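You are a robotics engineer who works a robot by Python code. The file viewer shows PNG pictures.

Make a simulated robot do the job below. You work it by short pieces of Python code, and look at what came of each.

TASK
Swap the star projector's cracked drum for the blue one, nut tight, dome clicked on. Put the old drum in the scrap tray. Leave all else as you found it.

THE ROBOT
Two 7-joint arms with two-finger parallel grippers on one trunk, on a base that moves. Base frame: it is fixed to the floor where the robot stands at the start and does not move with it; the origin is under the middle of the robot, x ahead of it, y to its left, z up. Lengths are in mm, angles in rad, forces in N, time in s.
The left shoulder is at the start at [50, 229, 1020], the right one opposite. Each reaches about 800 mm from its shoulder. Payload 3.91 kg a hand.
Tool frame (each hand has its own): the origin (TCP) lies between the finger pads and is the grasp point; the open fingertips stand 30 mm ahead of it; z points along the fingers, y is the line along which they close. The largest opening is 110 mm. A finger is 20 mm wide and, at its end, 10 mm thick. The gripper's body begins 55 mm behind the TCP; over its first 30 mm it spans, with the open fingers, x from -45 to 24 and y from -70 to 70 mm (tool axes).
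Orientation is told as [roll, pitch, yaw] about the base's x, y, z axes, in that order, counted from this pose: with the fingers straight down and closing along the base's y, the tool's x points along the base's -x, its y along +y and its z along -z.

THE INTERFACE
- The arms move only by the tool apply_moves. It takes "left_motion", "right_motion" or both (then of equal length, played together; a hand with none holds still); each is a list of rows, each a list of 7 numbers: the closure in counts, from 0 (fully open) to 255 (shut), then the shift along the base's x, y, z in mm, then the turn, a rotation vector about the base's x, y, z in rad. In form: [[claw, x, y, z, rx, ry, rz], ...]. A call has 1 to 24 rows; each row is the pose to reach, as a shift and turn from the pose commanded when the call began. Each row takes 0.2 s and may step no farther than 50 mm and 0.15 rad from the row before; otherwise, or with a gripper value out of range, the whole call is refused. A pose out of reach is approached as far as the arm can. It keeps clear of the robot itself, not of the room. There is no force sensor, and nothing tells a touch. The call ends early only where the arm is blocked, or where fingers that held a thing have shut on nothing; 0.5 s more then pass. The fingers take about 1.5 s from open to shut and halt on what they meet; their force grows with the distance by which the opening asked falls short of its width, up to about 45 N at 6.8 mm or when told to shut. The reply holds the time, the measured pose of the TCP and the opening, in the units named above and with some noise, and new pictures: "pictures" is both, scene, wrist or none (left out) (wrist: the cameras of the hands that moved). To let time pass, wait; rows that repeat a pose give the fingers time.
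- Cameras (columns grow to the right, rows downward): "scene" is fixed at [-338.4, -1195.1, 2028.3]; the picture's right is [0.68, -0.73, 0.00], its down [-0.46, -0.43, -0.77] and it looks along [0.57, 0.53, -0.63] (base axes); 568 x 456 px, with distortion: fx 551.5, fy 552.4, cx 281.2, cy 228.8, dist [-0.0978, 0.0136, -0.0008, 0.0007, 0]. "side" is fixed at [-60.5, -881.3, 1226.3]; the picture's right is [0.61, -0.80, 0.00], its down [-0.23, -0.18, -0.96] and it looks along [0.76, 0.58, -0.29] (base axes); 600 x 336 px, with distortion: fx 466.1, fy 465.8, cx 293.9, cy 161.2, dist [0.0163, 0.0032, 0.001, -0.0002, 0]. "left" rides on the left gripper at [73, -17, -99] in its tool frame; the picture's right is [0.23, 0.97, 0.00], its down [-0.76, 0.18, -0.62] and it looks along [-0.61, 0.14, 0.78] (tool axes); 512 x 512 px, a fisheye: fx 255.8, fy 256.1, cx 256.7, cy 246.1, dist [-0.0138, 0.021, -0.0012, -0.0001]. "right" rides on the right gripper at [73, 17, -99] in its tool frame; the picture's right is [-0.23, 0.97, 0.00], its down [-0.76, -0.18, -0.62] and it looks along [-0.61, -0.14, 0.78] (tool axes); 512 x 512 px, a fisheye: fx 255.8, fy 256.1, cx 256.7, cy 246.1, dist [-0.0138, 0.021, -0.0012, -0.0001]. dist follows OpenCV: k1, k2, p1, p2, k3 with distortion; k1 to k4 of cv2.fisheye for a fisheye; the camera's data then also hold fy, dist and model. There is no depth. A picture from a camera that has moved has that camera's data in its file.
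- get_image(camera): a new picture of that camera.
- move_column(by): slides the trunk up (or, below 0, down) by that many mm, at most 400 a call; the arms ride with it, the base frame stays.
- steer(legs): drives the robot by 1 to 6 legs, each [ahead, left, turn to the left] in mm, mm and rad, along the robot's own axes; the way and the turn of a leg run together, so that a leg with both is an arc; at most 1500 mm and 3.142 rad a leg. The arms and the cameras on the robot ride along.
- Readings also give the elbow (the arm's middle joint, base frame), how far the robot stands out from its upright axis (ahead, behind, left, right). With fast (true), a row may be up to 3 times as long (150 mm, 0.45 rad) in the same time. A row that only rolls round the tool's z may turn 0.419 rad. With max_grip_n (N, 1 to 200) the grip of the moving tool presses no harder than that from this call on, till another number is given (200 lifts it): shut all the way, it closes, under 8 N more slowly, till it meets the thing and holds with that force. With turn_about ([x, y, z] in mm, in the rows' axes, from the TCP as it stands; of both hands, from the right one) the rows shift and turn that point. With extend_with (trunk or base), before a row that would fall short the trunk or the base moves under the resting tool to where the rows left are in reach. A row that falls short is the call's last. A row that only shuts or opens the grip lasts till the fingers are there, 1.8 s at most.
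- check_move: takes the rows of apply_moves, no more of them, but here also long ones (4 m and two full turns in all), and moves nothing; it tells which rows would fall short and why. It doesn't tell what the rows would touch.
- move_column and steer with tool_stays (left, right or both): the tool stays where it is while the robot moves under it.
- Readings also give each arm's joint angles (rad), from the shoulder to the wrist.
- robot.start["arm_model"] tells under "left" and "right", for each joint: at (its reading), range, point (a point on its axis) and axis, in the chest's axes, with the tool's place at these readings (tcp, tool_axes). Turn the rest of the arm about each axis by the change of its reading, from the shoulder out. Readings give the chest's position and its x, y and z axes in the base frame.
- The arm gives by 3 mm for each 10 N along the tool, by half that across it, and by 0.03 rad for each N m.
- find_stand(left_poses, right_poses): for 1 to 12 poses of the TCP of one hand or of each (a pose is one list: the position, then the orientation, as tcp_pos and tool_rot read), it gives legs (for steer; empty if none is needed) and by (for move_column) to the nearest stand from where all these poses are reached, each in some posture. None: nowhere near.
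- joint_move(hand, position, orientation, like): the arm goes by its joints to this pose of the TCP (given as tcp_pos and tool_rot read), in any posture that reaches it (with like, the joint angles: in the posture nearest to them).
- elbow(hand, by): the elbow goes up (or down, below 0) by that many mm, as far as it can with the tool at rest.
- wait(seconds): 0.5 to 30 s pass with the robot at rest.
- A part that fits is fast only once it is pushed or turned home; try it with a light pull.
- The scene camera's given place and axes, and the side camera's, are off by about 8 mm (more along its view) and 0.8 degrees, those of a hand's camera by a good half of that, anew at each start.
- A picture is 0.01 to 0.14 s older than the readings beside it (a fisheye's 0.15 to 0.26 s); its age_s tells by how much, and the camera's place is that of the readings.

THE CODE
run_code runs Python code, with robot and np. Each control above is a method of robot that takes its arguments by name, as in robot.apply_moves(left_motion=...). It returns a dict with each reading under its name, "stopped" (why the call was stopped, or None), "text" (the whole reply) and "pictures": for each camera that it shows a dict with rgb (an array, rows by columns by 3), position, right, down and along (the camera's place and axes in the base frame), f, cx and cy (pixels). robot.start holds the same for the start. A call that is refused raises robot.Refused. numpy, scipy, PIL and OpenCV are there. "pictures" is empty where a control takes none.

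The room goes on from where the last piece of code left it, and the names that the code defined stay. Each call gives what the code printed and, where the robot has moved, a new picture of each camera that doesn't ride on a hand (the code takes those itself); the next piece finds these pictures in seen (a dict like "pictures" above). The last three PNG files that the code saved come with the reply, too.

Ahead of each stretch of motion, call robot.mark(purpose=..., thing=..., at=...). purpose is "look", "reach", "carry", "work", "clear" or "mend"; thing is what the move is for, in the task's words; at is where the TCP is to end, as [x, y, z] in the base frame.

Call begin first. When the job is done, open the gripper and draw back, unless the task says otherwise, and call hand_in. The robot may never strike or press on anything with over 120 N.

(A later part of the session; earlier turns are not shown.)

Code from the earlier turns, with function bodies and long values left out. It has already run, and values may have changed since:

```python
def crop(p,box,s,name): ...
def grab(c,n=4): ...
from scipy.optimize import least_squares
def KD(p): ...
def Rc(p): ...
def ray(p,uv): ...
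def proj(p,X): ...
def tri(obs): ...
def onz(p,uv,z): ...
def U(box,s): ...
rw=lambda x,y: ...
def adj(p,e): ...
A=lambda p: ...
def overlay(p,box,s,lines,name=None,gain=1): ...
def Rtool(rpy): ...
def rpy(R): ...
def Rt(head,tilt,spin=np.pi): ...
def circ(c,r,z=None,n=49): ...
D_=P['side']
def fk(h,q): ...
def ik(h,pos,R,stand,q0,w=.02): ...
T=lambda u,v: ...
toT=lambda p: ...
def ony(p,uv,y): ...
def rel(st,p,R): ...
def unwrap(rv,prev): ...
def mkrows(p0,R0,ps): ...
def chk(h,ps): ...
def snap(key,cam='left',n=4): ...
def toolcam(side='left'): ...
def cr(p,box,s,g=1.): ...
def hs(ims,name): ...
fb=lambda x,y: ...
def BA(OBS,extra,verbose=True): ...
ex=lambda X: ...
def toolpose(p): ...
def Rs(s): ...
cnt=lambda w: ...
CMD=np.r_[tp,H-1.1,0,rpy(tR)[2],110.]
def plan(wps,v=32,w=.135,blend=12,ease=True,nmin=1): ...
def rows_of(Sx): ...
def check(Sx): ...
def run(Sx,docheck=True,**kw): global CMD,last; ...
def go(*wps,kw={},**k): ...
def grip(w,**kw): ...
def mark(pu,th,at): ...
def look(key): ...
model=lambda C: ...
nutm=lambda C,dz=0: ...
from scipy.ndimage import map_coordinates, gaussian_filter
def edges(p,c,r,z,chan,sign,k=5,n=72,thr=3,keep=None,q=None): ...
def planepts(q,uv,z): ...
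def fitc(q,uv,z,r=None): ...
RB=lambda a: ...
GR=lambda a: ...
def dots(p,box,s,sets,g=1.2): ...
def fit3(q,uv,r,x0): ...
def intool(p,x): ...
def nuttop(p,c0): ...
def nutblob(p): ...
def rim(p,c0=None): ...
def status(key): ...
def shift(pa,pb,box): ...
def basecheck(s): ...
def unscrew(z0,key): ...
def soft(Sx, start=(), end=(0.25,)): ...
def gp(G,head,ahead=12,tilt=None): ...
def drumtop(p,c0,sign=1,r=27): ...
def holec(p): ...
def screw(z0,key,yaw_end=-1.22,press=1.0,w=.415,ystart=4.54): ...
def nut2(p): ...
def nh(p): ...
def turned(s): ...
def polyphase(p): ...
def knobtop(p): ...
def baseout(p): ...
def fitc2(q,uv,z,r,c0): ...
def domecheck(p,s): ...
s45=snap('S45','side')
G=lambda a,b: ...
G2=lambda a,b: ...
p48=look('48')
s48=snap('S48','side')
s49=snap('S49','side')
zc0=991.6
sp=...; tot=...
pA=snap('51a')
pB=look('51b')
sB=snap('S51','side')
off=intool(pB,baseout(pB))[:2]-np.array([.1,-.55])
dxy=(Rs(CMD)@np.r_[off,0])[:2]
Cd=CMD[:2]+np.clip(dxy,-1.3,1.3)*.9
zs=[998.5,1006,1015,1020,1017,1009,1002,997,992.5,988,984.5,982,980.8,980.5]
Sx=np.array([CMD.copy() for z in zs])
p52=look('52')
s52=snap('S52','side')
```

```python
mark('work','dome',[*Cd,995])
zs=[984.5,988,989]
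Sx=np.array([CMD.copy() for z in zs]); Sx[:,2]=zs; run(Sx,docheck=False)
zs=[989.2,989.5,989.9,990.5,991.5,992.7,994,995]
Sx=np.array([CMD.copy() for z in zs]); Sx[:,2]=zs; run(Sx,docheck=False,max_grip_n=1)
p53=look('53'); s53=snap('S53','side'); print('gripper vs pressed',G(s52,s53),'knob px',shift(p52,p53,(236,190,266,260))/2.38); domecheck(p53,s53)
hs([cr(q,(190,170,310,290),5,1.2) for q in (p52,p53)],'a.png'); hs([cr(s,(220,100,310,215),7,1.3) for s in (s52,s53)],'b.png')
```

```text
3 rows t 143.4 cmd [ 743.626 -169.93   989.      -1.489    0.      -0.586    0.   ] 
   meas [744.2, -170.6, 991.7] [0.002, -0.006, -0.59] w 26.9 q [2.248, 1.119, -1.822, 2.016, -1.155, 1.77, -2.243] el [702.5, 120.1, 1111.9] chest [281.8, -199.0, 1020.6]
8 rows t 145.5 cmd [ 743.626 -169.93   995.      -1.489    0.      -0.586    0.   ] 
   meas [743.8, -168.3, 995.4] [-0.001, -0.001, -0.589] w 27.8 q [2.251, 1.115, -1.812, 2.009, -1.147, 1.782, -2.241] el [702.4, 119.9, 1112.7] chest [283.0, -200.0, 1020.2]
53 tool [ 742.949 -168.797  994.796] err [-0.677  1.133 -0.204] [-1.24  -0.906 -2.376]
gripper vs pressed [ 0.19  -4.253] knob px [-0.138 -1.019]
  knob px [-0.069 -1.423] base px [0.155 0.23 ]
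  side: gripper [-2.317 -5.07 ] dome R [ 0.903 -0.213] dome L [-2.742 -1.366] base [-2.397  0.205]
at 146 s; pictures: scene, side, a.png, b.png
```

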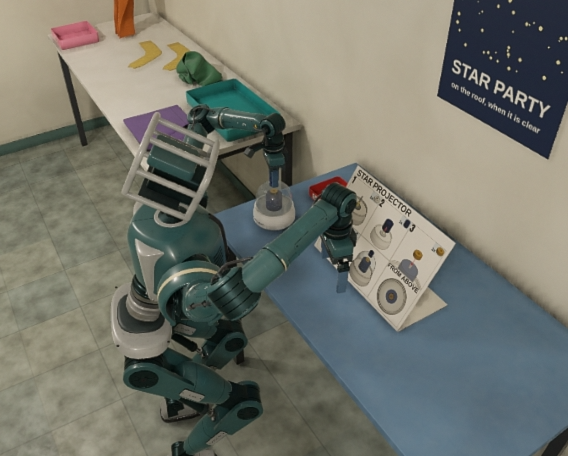

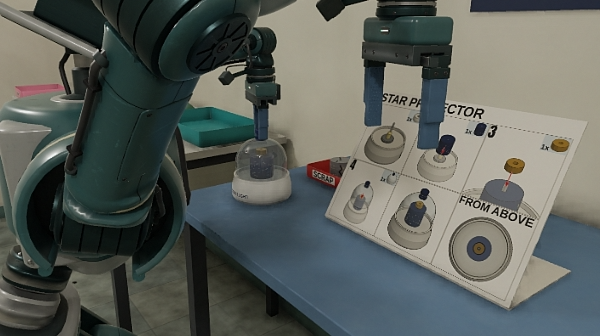

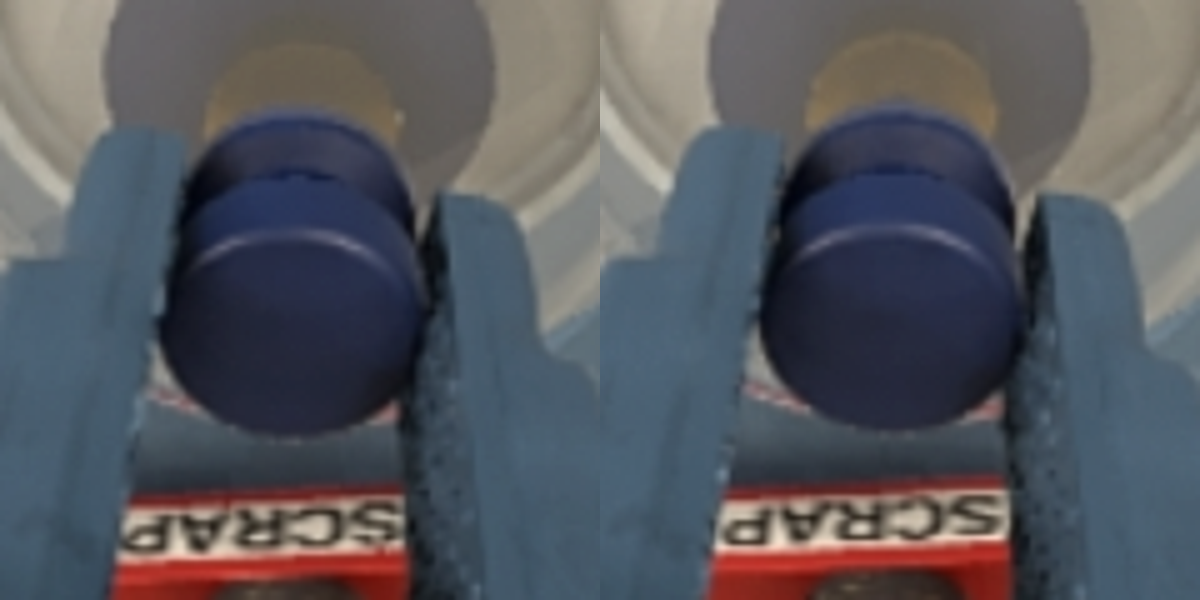

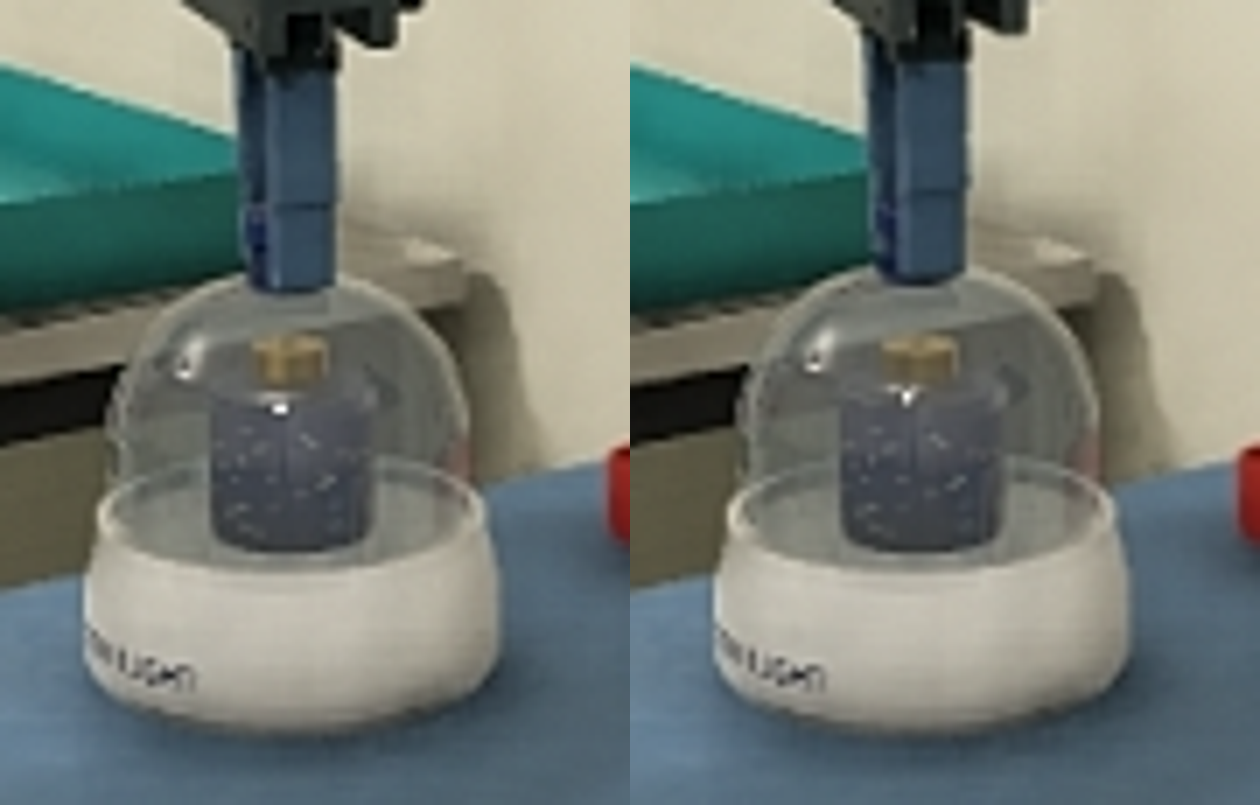

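```python
mark('work','dome',[*Cd,981.5])
zs=[996,1004,1014,1021,1018,1010,1003,999,997.3,997]
Sx=np.array([CMD.copy() for z in zs]); Sx[:,2]=zs
run(Sx,max_grip_n=45)
def shift0(pa,pb,box,x0):
    a=gaussian_filter(GR(pa['rgb'].astype(float)),.8); b=gaussian_filter(GR(pb['rgb'].astype(float)),.8)
    yy,xx=np.mgrid[box[1]:box[3],box[0]:box[2]]; t=a[yy,xx]
    s=least_squares(lambda x:(map_coordinates(b,[yy+x[1],xx+x[0]],order=3)*x[2]+x[3]-t).ravel(),[.01,x0/2.38+.01,1,0],loss='soft_l1',f_scale=3)
    return s.x[:2]*2.38
LOG=[]
def rec():
    sN=snap('S54_%d'%len(LOG),'side'); pN=snap('54_%d'%len(LOG),n=2)
    g=shift0(s52,sN,(245,98,285,112),-max(0,CMD[2]-991))
    LOG.append([CMD[2],last['left_tcp_pos'][2],*g,*shift(s52,sN,(272,137,286,150)),*shift(s52,sN,(238,140,252,152)),*(shift(p53,pN,(236,190,266,260))/2.38)])
rec()
for z in (995,993.5,992,990.5,989,986,981.5):
    s=CMD.copy(); s[2]=z; run(s[None],docheck=False); rec()
print('cmd z, read z, gripper (right,down), dome R, dome L, knob px'); print(np.array(LOG).round(2))
```

```text
10 rows t 147.6 cmd [ 743.626 -169.93   997.      -1.489    0.      -0.586    0.   ] 
   meas [743.5, -168.6, 996.8] [-0.001, -0.001, -0.59] w 27.0 q [2.271, 1.112, -1.827, 2.004, -1.138, 1.782, -2.244] el [697.5, 121.0, 1116.2] chest [282.9, -200.0, 1019.7]
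1 rows t 148.2 cmd [ 743.626 -169.93   995.      -1.489    0.      -0.586    0.   ] 
   meas [744.1, -169.0, 995.3] [-0.001, -0.001, -0.589] w 27.0 q [2.267, 1.114, -1.829, 2.007, -1.141, 1.778, -2.244] el [699.2, 120.7, 1114.7] chest [282.9, -200.0, 1019.7]
1 rows t 148.8 cmd [ 743.626 -169.93   993.5     -1.489    0.      -0.586    0.   ] 
   meas [743.0, -169.1, 993.5] [-0.001, -0.001, -0.589] w 27.0 q [2.264, 1.115, -1.831, 2.011, -1.145, 1.773, -2.243] el [700.3, 119.8, 1112.9] chest [282.9, -200.0, 1019.7]
1 rows t 149.1 cmd [ 743.626 -169.93   992.      -1.489    0.      -0.586    0.   ] 
   meas [743.0, -169.1, 993.3] [-0.001, -0.001, -0.589] w 27.0 q [2.262, 1.115, -1.831, 2.011, -1.147, 1.773, -2.243] el [700.3, 119.8, 1112.9] chest [282.9, -200.0, 1019.7]
1 rows t 149.7 cmd [ 743.626 -169.93   990.5     -1.489    0.      -0.586    0.   ] 
   meas [743.9, -169.4, 992.2] [-0.001, -0.001, -0.589] w 27.0 q [2.258, 1.117, -1.831, 2.012, -1.148, 1.772, -2.243] el [700.3, 119.8, 1112.9] chest [282.7, -200.0, 1019.8]
1 rows t 150.2 cmd [ 743.626 -169.93   989.      -1.489    0.      -0.586    0.   ] 
   meas [743.8, -169.3, 992.2] [-0.001, -0.002, -0.589] w 27.0 q [2.258, 1.117, -1.829, 2.014, -1.148, 1.772, -2.243] el [700.3, 119.8, 1112.9] chest [283.0, -200.0, 1019.8]
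1 rows t 150.6 cmd [ 743.626 -169.93   986.      -1.489    0.      -0.586    0.   ] 
   meas [743.8, -169.3, 992.2] [-0.001, -0.002, -0.589] w 27.0 q [2.257, 1.119, -1.829, 2.014, -1.15, 1.77, -2.243] el [701.0, 121.9, 1113.8] chest [282.6, -200.0, 1019.9]
1 rows t 151.1 cmd [ 743.626 -169.93   981.5     -1.489    0.      -0.586    0.   ] 
   meas [743.8, -169.3, 992.2] [-0.001, -0.007, -0.588] w 27.0 q [2.255, 1.121, -1.827, 2.014, -1.154, 1.77, -2.244] el [701.0, 121.9, 1113.8] chest [281.2, -199.9, 1019.8]
cmd z, read z, gripper (right,down), dome R, dome L, knob px
[[997.   996.8   -0.04  -6.73   3.56  -0.93   1.61  -4.88   0.01   0.03]
 [995.   995.3   -0.04  -4.83   2.32  -0.68  -0.89  -2.16  -0.04  -0.01]
 [993.5  993.5    0.07  -2.77   1.1   -0.28  -0.43  -0.84   0.     0.02]
 [992.   993.3    0.09  -2.7    1.1   -0.28  -0.45  -0.78   0.02   0.01]
 [990.5  992.2    0.07  -1.28   0.03   0.06   0.03   0.02   0.01  -0.  ]
 [989.   992.2    0.05  -1.29   0.02   0.04   0.01   0.02   0.01   0.  ]
 [986.   992.2    0.03  -1.28   0.01   0.05   0.01   0.04   0.04  -0.01]
 [981.5  992.2   -0.18  -1.21   0.02   0.03  -0.04   0.06   0.02  -0.  ]]
at 151 s; pictures: scene, side
```

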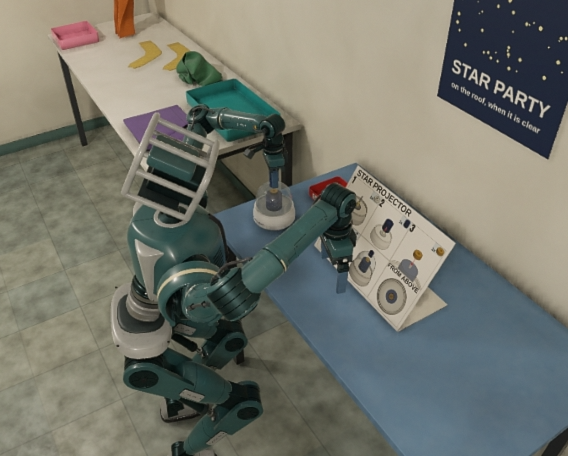

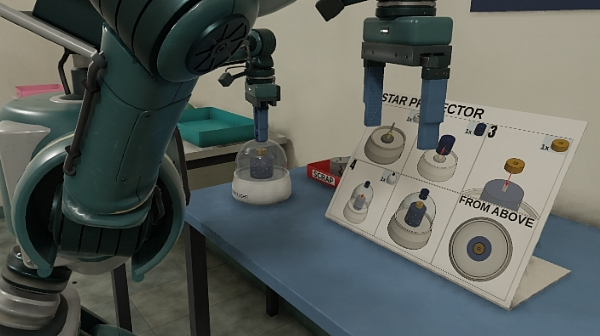

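```python
END=[715,-120,1085]
mark('clear','dome',END)
Sx=np.array([CMD.copy() for i in range(2)]); Sx[:,2]=[986.5,989.7]; run(Sx,docheck=False)
grip(56)
run(soft(plan([dict(z=1035),dict(p=END,w=90)],v=28,blend=8),start=(.5,),end=()))
sF=snap('SF','side',8); pF=look('F'); cF=snap('CF','scene')
print('dome vs pressed',shift(s52,sF,(272,137,286,150)),shift(s52,sF,(238,140,252,152)))
print('vs start: knob',shift(D_,sF,(253,126,271,143)),'nut',shift(D_,sF,(254,145,270,156)),'base L',shift(D_,sF,(229,168,242,184)),'base bottom',shift(D_,sF,(255,196,294,208)),'tray',shift(D_,sF,(304,168,334,190)),'card',shift(D_,sF,(440,190,540,300)))
hs([cr(s,(215,110,355,220),5.5,1.3) for s in (D_,sF)],'a.png'); cr(pF,(0,0,512,400),2.2,1.1).save('b.png')
```

```text
2 rows t 151.6 cmd [ 743.626 -169.93   989.7     -1.489    0.      -0.586    0.   ] 
   meas [743.8, -169.3, 992.2] [-0.001, -0.007, -0.588] w 27.0 q [2.255, 1.121, -1.822, 2.016, -1.152, 1.772, -2.241] el [701.6, 122.7, 1113.0] chest [281.3, -198.1, 1019.9]
1 rows t 152.4 cmd [ 743.626 -169.93   989.7     -1.489    0.      -0.586   56.   ] 
   meas [742.9, -170.1, 990.7] [0.0, -0.006, -0.587] w 56.0 q [2.253, 1.121, -1.824, 2.018, -1.154, 1.77, -2.241] el [701.6, 122.7, 1113.0] chest [281.4, -198.0, 1020.2]
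7 rows t 154.3 cmd [ 715.    -120.    1085.      -1.489    0.      -0.586   90.   ] 
   meas [714.1, -118.7, 1084.7] [-0.003, 0.001, -0.59] w 90.1 q [2.534, 1.152, -1.812, 1.948, -0.942, 2.014, -2.251] el [675.2, 145.8, 1135.3] chest [281.5, -198.1, 1020.0]
F tool [ 713.827 -117.884 1083.964] err [-1.173  2.116 -1.036] [-0.775  2.228 -2.846]
dome vs pressed [0.414 0.366] [ 2.471 -0.852]
vs start: knob [-1.543  0.088] nut [-1.459  0.807] base L [-1.584 -0.284] base bottom [-4.047  1.128] tray [ 0.16  -0.072] card [0.023 0.007]
at 154 s; pictures: scene, side, a.png, b.png
```

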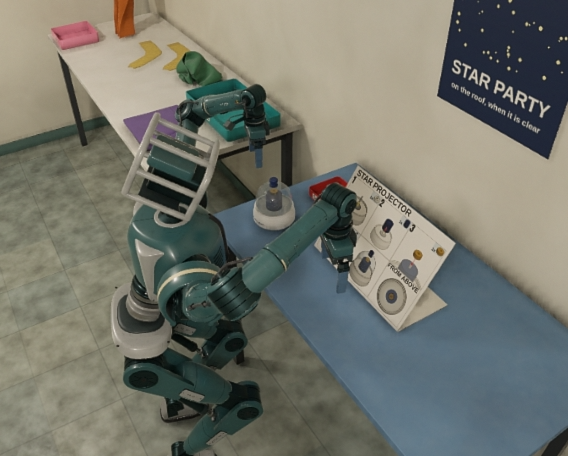

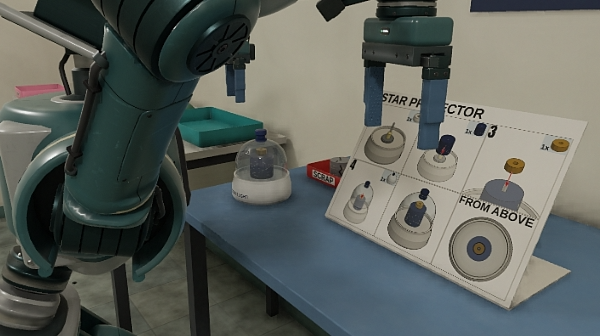

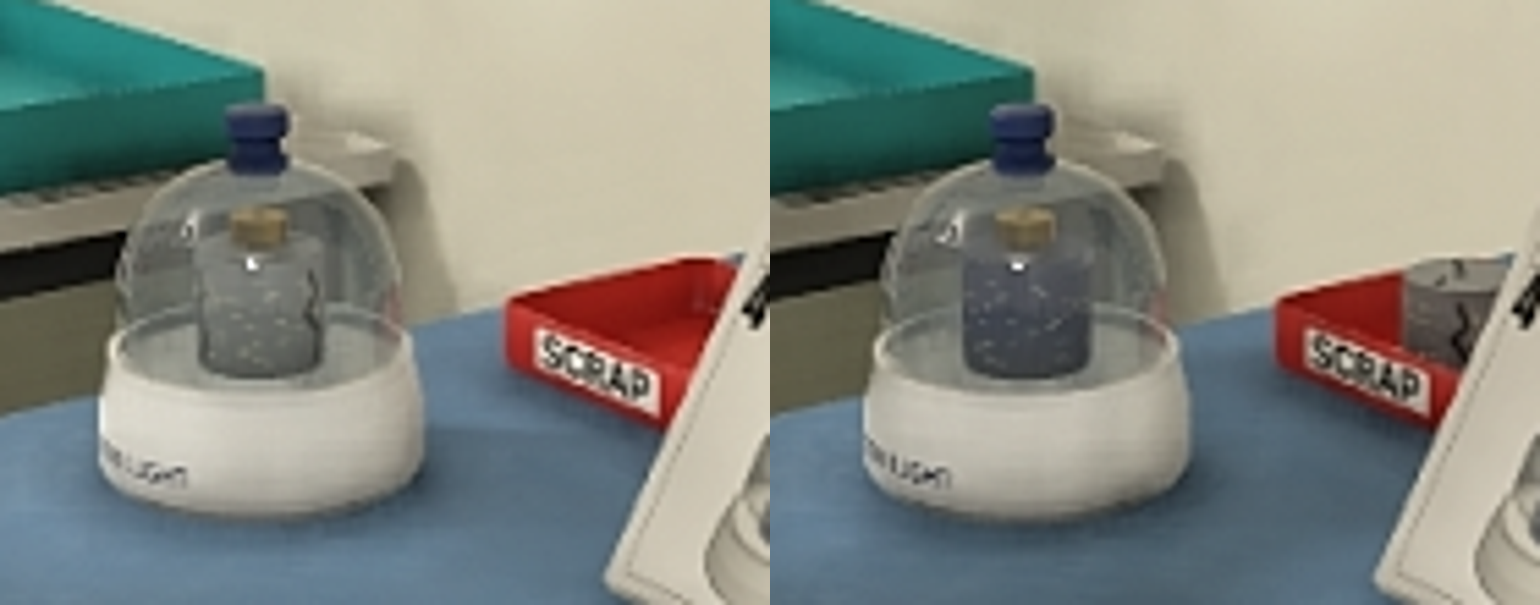

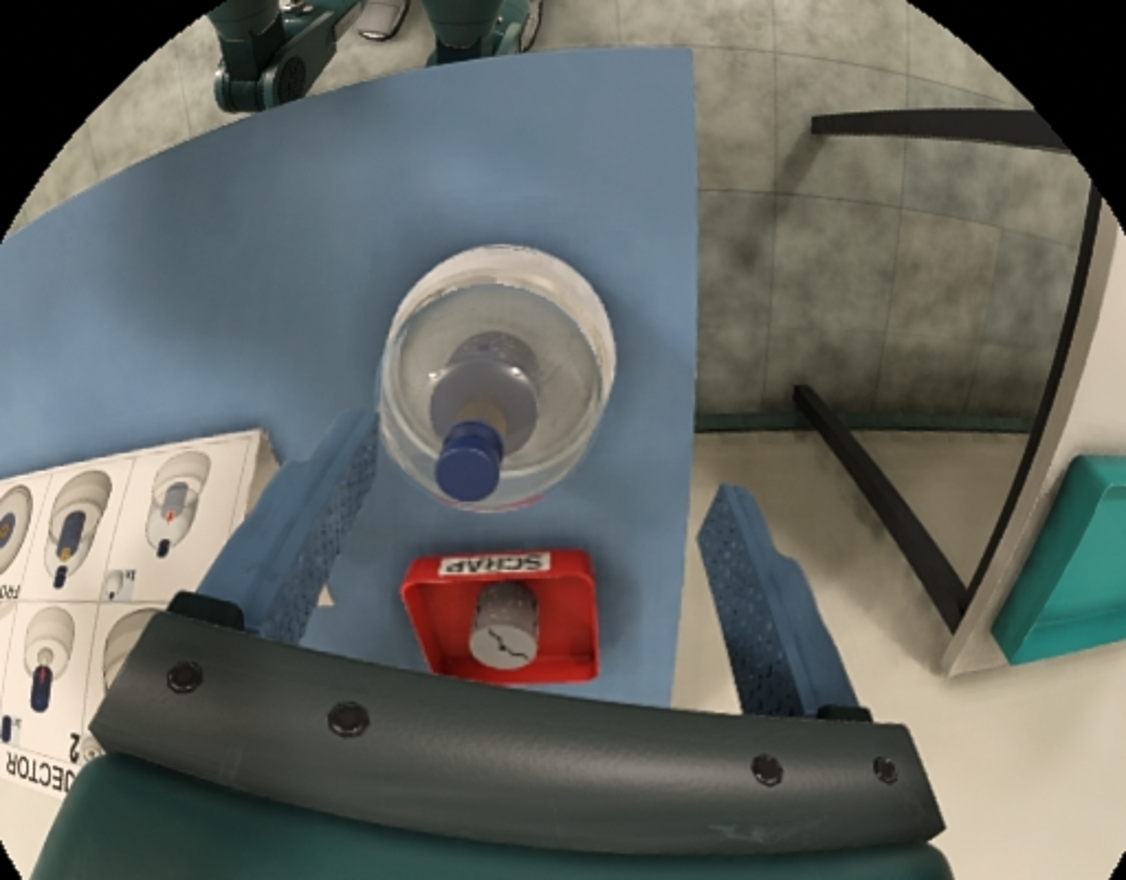

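Request:
hand_in()

```text
Handed in.
```

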